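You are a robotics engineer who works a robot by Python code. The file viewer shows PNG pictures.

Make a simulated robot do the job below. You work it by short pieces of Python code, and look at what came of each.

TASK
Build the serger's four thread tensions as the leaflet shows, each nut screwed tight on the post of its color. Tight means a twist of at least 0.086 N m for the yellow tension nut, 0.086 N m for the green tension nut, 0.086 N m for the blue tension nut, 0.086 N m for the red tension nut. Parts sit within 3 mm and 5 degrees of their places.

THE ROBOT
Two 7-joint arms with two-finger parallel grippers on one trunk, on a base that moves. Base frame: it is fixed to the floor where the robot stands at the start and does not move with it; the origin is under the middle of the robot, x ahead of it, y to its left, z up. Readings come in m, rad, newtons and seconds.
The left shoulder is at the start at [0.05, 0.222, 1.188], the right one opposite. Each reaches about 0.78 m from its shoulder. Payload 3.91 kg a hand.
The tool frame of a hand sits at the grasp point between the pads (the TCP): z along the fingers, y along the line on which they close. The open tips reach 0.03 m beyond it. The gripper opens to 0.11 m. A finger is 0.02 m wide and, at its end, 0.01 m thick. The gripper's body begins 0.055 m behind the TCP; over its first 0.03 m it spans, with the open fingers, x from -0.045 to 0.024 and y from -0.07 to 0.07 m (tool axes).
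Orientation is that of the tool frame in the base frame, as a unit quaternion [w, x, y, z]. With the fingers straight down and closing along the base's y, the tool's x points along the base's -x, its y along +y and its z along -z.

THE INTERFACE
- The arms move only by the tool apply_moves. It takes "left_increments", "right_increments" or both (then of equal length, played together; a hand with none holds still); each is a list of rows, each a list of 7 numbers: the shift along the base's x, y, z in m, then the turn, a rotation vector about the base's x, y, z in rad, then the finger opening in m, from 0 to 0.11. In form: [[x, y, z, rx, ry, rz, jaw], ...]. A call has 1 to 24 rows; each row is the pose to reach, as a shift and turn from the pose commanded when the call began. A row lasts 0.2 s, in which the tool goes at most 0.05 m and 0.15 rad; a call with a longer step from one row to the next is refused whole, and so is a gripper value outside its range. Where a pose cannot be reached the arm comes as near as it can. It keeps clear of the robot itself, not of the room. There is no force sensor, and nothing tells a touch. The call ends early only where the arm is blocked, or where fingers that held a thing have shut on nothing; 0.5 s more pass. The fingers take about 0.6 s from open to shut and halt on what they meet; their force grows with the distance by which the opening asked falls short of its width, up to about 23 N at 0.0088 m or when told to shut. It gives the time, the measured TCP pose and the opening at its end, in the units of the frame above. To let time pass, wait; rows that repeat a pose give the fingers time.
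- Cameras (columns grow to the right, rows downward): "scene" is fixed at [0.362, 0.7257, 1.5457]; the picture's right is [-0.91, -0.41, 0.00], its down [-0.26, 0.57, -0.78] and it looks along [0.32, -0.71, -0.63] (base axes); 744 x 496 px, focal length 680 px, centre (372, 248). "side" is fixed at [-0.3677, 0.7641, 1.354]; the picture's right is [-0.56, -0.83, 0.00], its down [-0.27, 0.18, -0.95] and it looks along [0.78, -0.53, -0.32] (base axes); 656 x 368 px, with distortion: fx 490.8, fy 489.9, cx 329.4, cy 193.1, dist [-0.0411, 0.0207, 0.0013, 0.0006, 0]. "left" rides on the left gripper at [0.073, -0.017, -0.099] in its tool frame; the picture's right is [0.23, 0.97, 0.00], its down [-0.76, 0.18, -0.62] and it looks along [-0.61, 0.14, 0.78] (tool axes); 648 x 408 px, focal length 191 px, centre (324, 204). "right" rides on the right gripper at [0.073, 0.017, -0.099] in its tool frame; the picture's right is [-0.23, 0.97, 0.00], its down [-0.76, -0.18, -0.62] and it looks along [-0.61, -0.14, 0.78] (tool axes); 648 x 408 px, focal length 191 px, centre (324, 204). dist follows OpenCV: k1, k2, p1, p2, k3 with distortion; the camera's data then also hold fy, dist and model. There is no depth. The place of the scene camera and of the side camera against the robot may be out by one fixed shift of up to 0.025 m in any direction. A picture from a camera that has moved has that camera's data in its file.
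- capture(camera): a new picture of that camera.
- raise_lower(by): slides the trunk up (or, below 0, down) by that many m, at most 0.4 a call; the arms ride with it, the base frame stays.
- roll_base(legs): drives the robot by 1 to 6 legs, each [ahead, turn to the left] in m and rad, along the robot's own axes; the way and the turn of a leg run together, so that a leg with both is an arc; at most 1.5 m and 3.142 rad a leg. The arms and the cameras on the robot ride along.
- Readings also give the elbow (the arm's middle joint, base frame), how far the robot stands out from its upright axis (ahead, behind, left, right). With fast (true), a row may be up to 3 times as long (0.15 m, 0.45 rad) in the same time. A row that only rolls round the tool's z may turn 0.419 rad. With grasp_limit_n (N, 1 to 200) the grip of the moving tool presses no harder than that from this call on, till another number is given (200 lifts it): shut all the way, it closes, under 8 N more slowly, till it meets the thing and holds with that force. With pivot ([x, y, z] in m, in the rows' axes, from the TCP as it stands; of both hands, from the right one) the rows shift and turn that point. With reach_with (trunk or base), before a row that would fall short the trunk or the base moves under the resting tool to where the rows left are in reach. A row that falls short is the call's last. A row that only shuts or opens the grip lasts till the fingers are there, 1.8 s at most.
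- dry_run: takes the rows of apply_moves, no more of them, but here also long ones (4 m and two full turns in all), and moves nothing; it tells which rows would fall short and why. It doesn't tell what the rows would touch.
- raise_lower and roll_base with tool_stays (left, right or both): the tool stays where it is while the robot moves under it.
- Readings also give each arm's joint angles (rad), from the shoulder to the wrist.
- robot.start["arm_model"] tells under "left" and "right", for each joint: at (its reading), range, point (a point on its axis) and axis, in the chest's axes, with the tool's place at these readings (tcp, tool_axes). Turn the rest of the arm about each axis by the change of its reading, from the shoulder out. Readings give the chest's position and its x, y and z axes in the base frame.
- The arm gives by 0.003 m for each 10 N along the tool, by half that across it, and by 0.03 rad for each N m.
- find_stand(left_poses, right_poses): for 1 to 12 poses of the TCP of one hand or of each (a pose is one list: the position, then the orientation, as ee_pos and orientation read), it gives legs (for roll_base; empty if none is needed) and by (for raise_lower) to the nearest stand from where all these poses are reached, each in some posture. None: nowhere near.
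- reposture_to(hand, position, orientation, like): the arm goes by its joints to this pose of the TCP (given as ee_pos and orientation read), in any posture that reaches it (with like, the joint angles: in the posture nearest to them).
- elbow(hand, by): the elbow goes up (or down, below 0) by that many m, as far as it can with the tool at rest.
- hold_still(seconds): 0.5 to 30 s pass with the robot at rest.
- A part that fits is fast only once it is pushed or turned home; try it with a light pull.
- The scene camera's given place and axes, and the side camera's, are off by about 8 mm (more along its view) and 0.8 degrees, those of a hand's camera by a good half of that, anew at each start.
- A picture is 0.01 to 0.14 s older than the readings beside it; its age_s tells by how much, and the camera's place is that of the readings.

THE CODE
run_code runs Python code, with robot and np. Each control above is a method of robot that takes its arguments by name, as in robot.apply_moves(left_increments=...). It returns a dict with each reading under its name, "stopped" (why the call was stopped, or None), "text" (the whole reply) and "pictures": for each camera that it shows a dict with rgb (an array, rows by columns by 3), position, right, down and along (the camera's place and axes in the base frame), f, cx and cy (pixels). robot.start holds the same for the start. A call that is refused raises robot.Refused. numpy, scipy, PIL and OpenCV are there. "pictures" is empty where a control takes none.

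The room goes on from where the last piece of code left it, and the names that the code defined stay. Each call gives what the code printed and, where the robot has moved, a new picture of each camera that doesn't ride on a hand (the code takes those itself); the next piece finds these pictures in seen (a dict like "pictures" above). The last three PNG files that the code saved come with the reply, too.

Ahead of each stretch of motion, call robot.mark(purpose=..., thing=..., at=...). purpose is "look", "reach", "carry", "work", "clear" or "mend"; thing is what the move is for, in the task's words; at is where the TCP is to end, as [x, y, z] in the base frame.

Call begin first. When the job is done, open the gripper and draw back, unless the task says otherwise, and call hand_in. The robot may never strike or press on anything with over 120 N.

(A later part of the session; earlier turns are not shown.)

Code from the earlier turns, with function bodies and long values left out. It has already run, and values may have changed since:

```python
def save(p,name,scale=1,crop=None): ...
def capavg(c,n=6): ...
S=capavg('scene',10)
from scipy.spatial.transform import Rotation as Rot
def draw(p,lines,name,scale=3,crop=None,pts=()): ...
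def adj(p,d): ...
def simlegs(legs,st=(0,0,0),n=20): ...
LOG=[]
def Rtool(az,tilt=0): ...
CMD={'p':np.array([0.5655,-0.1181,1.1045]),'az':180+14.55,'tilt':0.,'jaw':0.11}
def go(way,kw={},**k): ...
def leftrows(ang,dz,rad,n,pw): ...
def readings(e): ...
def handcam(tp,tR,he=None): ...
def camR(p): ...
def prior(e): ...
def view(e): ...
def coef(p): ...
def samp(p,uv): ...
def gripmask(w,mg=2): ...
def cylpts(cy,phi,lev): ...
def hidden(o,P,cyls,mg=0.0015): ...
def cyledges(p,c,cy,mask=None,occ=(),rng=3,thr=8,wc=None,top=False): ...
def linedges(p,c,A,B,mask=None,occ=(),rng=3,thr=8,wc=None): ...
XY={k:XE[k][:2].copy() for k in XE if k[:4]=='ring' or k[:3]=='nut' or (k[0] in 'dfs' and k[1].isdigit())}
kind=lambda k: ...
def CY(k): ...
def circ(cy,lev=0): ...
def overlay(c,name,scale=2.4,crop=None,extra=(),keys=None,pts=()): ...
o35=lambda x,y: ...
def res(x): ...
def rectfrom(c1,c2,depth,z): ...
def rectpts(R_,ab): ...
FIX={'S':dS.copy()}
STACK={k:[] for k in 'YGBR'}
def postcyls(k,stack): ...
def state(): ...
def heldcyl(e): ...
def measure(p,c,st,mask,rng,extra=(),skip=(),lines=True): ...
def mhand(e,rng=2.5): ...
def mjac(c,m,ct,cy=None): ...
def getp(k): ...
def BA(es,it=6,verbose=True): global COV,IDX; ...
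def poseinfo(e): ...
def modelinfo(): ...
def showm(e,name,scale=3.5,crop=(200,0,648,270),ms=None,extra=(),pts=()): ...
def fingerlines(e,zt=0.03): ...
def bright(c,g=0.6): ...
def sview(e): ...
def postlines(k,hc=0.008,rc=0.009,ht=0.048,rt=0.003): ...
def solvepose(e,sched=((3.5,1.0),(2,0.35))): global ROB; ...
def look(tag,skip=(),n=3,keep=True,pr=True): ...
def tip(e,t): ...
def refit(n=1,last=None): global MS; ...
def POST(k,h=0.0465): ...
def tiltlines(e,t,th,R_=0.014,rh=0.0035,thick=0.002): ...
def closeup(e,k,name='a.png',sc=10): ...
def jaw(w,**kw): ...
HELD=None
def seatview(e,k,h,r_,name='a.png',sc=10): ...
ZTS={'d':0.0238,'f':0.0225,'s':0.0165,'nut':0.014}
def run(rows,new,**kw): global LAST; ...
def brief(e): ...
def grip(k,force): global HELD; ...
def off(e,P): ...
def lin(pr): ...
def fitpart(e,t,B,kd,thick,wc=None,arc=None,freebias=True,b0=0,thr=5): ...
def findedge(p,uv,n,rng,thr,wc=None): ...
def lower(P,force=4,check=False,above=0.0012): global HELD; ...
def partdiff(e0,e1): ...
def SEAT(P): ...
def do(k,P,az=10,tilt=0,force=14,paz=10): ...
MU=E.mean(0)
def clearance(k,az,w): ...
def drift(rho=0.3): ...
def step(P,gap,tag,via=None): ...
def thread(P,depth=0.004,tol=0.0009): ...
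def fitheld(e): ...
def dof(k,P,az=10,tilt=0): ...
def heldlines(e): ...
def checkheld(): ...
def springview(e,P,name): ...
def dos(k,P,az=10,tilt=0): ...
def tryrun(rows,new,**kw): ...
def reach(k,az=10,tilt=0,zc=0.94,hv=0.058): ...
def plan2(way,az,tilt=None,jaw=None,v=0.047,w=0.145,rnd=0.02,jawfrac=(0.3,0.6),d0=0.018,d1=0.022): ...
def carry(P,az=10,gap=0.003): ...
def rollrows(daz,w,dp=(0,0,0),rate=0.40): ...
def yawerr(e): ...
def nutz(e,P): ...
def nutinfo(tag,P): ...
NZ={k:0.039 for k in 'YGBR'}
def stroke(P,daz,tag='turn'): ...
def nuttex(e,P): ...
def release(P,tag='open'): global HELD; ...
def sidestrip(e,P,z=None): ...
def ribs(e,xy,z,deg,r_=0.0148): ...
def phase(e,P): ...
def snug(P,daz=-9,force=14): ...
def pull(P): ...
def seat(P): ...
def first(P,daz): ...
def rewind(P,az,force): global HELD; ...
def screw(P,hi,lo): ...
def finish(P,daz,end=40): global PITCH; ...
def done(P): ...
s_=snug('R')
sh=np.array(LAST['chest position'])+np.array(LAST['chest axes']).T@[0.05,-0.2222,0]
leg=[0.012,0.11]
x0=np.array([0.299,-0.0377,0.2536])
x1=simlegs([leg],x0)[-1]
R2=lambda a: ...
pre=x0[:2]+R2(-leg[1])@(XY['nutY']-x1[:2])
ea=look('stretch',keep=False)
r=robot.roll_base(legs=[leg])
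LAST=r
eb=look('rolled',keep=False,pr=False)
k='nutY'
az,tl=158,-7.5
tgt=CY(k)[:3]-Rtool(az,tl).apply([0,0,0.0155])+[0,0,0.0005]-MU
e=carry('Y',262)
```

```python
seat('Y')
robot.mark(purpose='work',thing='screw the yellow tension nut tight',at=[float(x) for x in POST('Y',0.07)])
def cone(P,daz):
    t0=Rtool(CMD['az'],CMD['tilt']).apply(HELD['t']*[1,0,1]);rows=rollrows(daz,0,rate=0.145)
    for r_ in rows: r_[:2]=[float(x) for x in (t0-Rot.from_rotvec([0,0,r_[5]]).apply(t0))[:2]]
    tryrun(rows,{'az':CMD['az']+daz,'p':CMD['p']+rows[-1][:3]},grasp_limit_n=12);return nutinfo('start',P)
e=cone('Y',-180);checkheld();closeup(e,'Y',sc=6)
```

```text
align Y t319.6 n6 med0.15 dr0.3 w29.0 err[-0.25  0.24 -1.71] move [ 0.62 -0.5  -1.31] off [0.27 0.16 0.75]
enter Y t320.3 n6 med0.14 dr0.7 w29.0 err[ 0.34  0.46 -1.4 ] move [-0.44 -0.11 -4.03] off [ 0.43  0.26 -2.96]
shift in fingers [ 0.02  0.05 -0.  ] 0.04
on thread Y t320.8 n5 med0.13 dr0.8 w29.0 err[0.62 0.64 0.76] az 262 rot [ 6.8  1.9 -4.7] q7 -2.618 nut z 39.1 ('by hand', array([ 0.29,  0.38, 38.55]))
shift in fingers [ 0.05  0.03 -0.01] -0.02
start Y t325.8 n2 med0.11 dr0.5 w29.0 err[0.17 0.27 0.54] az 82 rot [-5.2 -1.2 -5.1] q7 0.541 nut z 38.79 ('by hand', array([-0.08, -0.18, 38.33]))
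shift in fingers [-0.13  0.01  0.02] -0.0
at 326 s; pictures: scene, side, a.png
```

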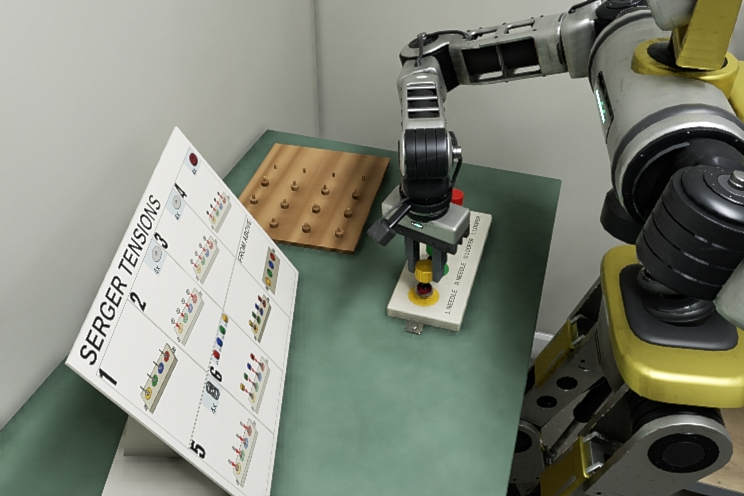

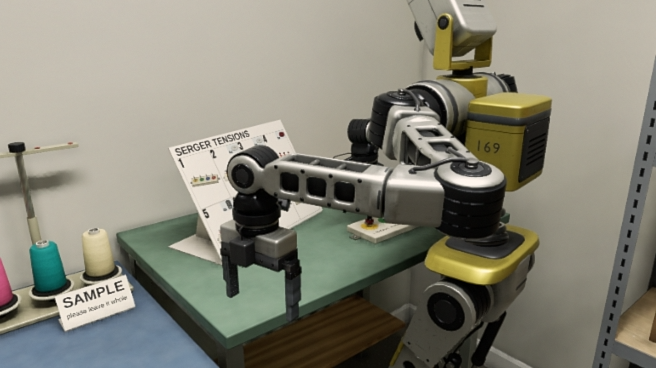

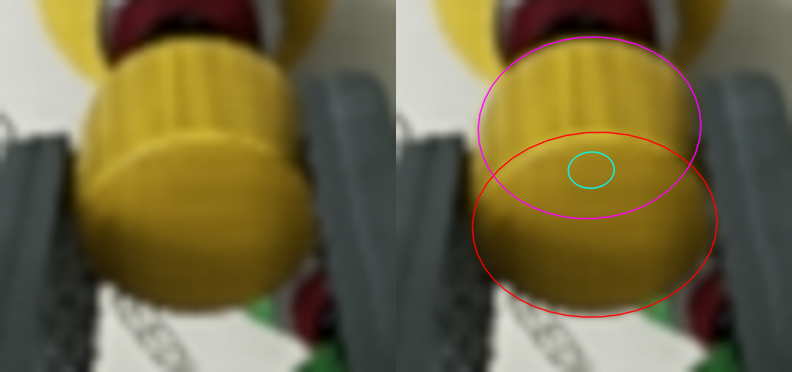

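```python
hi,lo=278,-52
dp=np.r_[XY['ringY']-MU[:2]-CMD['p'][:2],0.001];R0_=Rtool(CMD['az'],CMD['tilt']);rows=[[0,0,0,0,0,0,0.04]]
def rv(az,tl):
    v=(Rtool(az,tl)*R0_.inv()).as_rotvec()
    if v[2]<-1: v=v*(1-2*np.pi/np.linalg.norm(v))
    return [float(x) for x in v]
for s in (0.5,1): rows.append([float(x) for x in dp*s]+rv(82+13*s,-7.5*(1-s))+[0.04])
for r_ in rollrows(hi-95,0.04): rows.append([float(x) for x in dp]+rv(95+np.degrees(r_[5]),0)+[0.04])
rows.append(rows[-1][:6]+[0.0])
tryrun(rows,{'az':hi,'tilt':0,'jaw':0.0,'p':CMD['p']+dp},grasp_limit_n=10);HELD=None;STACK['Y'].append('nut')
e=nutinfo('regrip','Y');assert abs(NZ['Y']-0.0386)<0.0007
z=NZ['Y'];stroke('Y',lo-hi);assert z-NZ['Y']>0.0005
for i in range(2):
    z=NZ['Y'];rewind('Y',hi,10);stroke('Y',lo-hi);assert z-NZ['Y']>0.0005
```

```text
regrip Y t329.9 n5 med0.17 dr1.3 w29.2 err[ 0.4   1.16 -1.42] az 278 rot [ 4.9 -1.9 -4.9] q7 -2.803 nut z 38.54 
turn Y t333.5 n6 med0.13 dr0.8 w29.1 err[ 0.04  0.98 -1.59] az -52 rot [ 4.   5.3 -4.4] q7 2.805 nut z 37.14 
turn Y t342.0 n6 med0.12 dr1.4 w29.6 err[ 0.23  0.74 -2.35] az -52 rot [ 4.5  5.6 -6.5] q7 2.81 nut z 36.44 
turn Y t350.6 n6 med0.14 dr1.3 w29.1 err[ 0.52  0.36 -2.05] az -52 rot [ 0.2  2.  -5.3] q7 2.808 nut z 35.43
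at 351 s; pictures: scene, side
```

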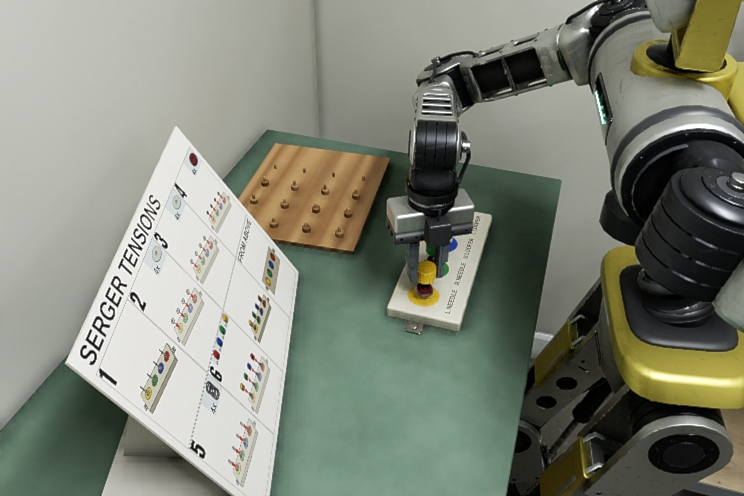

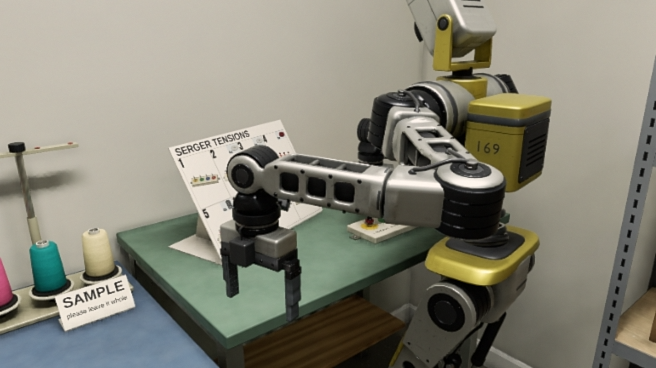

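```python
s_=finish('Y',318,end=-36)
if s_<6.5: s_=snug('Y')
```

```text
turn Y t358.8 n5 med0.10 dr0.7 w29.1 err[ 0.89  0.05 -1.78] az -36 rot [2.1 4.  5.9] q7 2.536 nut z 34.62 
snug Y t359.5 n6 med0.12 dr0.9 w29.1 err[ 0.43  0.46 -1.68] az -45 rot [-0.3  2.1  2.6] q7 2.688 nut z 34.79 
knurl shift in hand 9.7 (0 = turned along, 9.0 = stood still) (2.4, 1.7) (-5.9, 1.4)
at 359 s; pictures: scene, side, a.png
```

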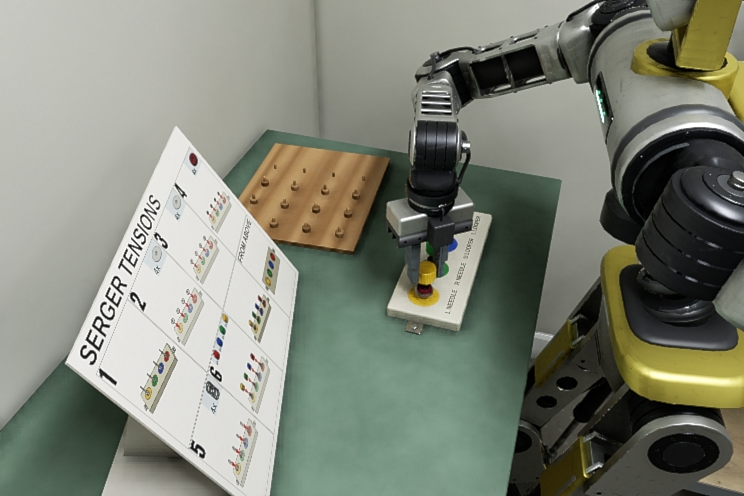

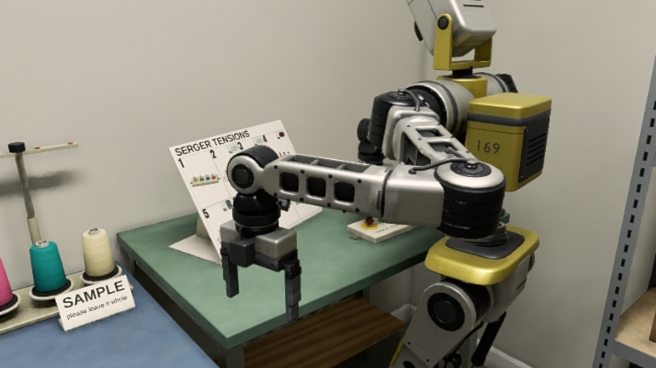

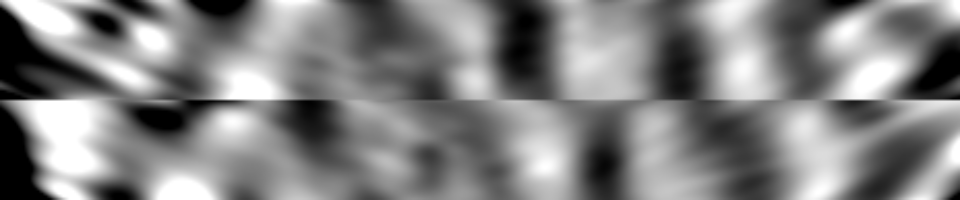

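```python
done('Y')
robot.mark(purpose='clear',thing='the four finished tensions',at=[0.67,-0.07,1.0])
tryrun(*plan2([np.r_[CMD['p'][:2],0.955],[0.67,-0.07,1.0]],5,jaw=0.11,jawfrac=(0.35,1.0),d1=0),grasp_limit_n=200)
e=look('final',keep=False);Sn=capavg('scene',8);c=adj(S,FIX['S']);c['rgb']=Sn['rgb']
L=[(circ([*POST(P,h),r_,0]),col) for P in 'YGBR' for h,r_,col in ((0.0117,0.014,(255,0,255)),(0.017,0.0115,(0,255,255)),(0.055,0.015,(255,255,255)))]
a=draw(c,[],'a.png',9,(395,180,480,315));b=draw(c,L,'a.png',9,(395,180,480,315));save(np.hstack([a,b]),'a.png')
draw(bright(view(e),0.8),[],'b.png',6,(215,110,475,230))
x=[y for y in LOG if y['tag']=='done R'][-1];draw(bright(view(x),0.8),[],'c.png',6,(100,110,370,250))
d=np.abs(Sn['f32']-S['f32']).mean(2);print('leaflet change',d[200:450,120:250].mean())
```

```text
pull Y t359.9 n6 med0.12 dr0.8 w28.8 err[ 0.42  0.47 -4.23] az -45 rot [-0.1  2.4  0.5] q7 2.69 nut z 34.74 
  hand rose -0.05
  let go: spring-back mrad [ 1.8 -0.5 -0.4] shift [0.41 0.21 2.93] dq [ 6. -2.  7.  0.  7.  3.  1.] nut z 34.73
final: n 9 med 0.09 vis-read [ 0.   0.1 -0.5] [ 0.2  0.3 -0.2] vis-cmd [ 1.69 -0.16 -1.05] [2.7 3.2 0.1] sd [0.15 0.15 0.12]
leaflet change 0.7129397
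at 362 s; pictures: scene, side, a.png, b.png, c.png
```

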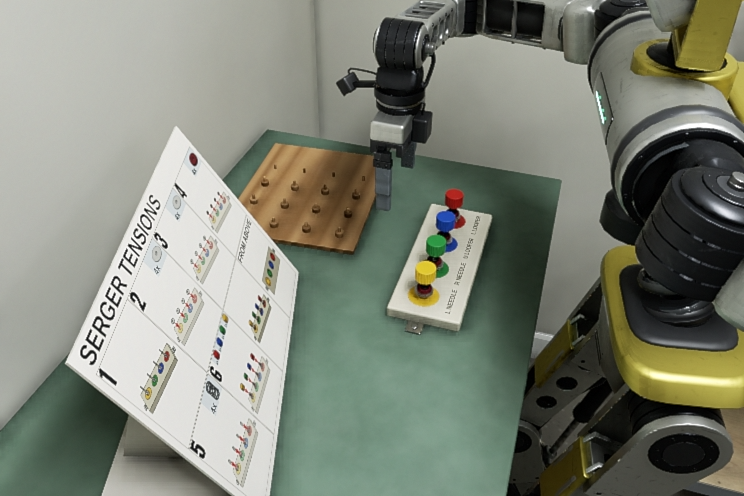

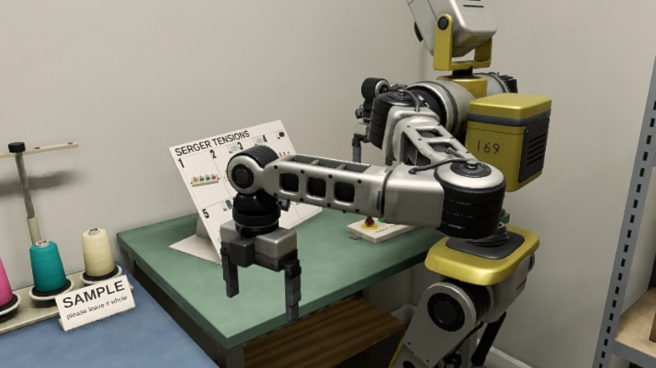

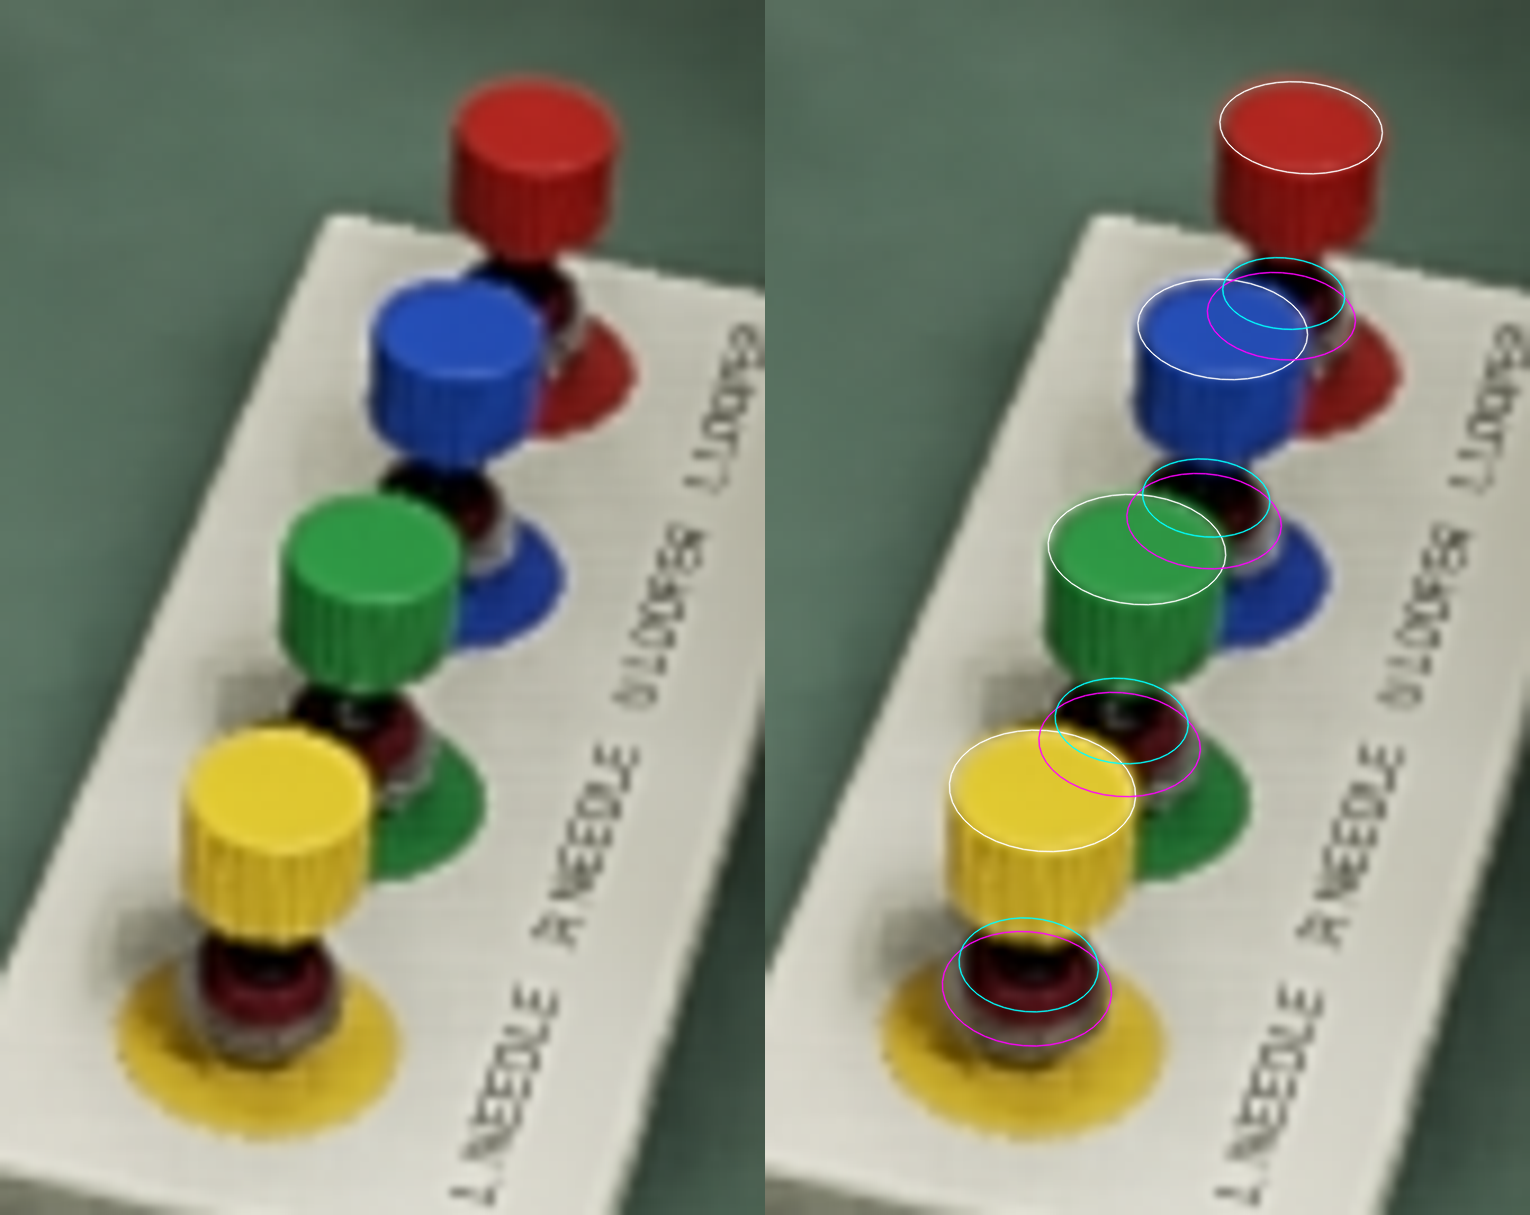

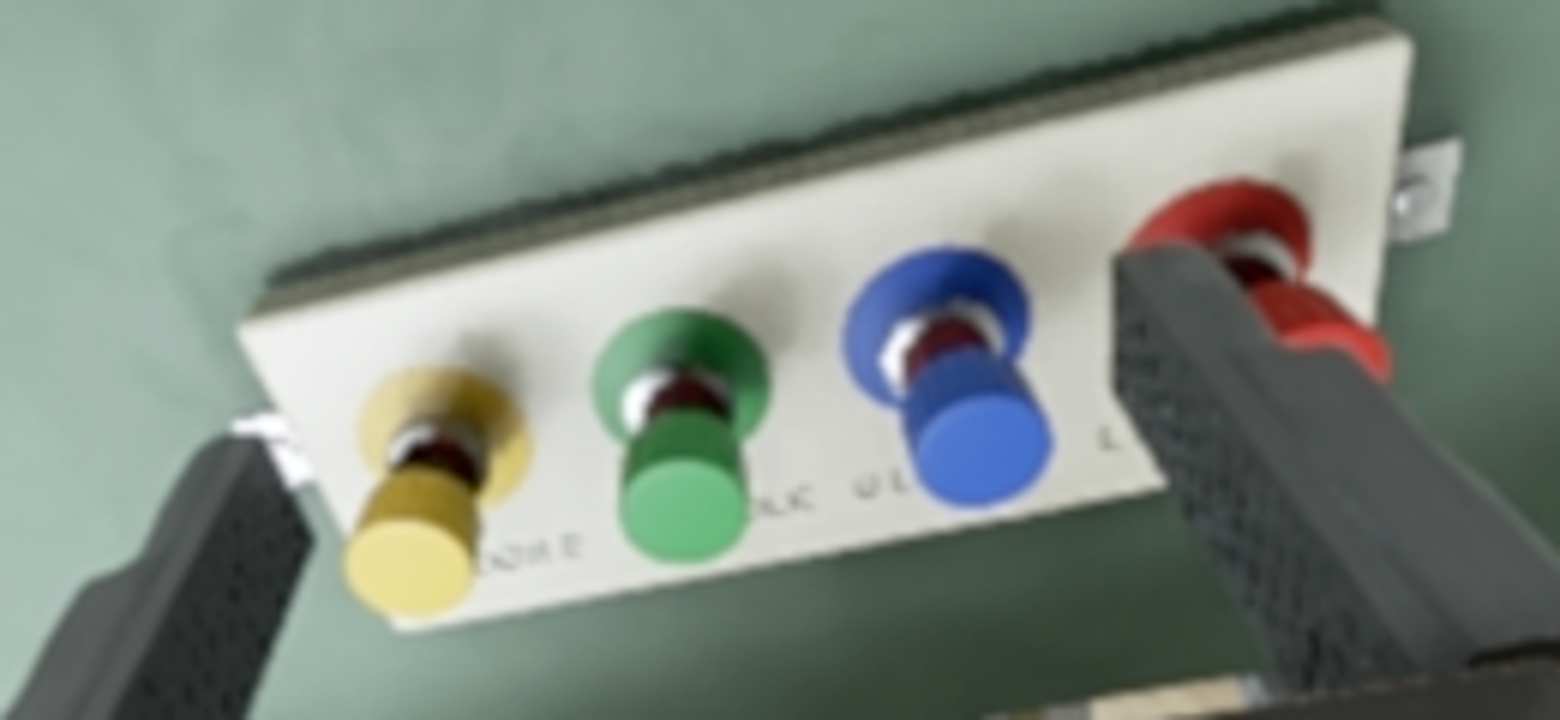

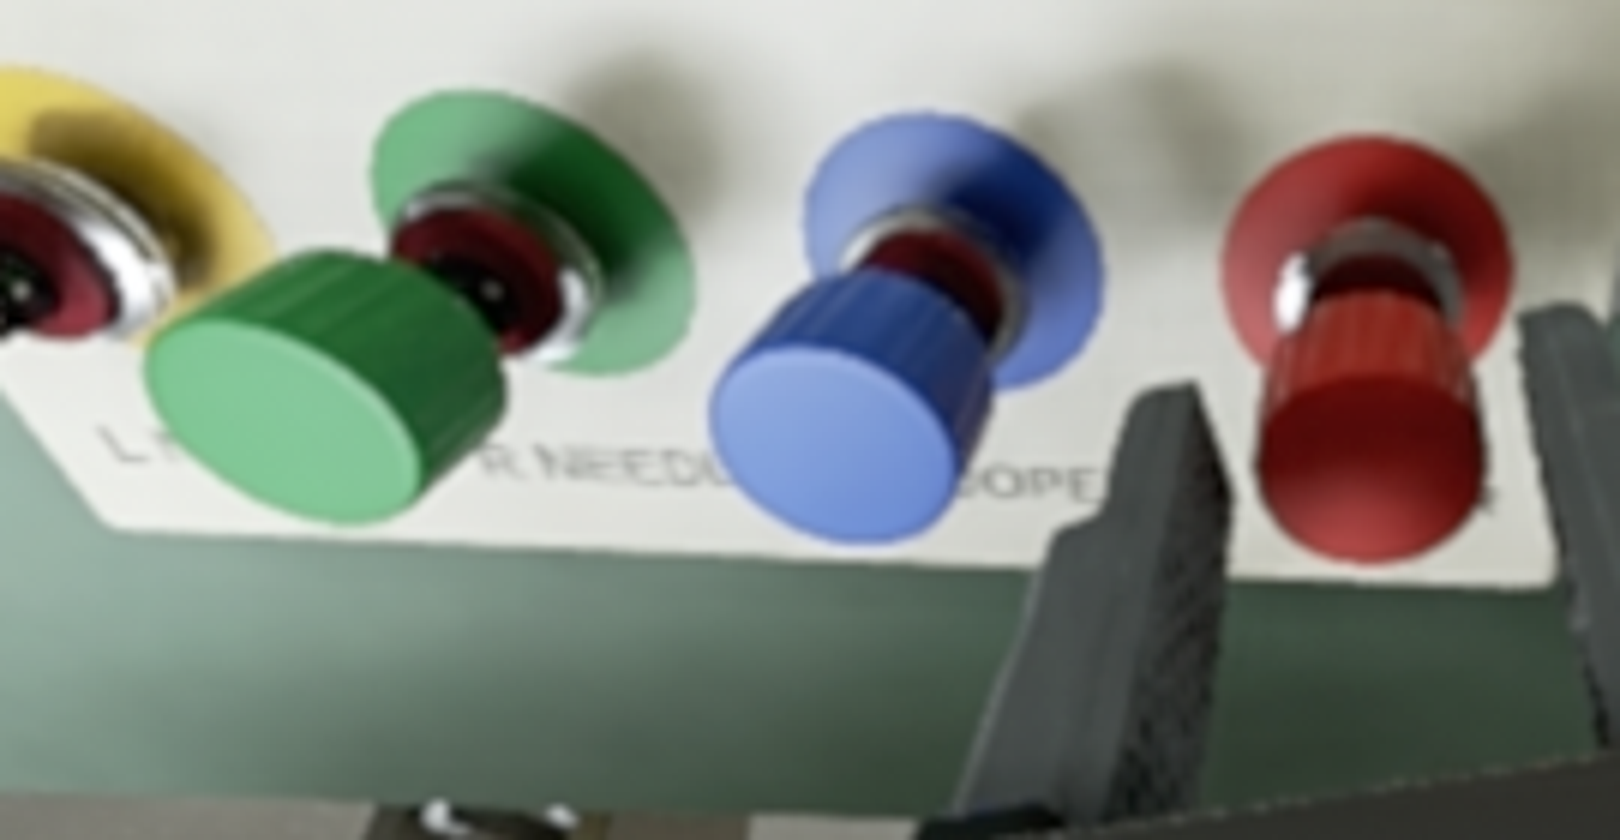

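Request:
hand_in()

```text
Handed in.
```

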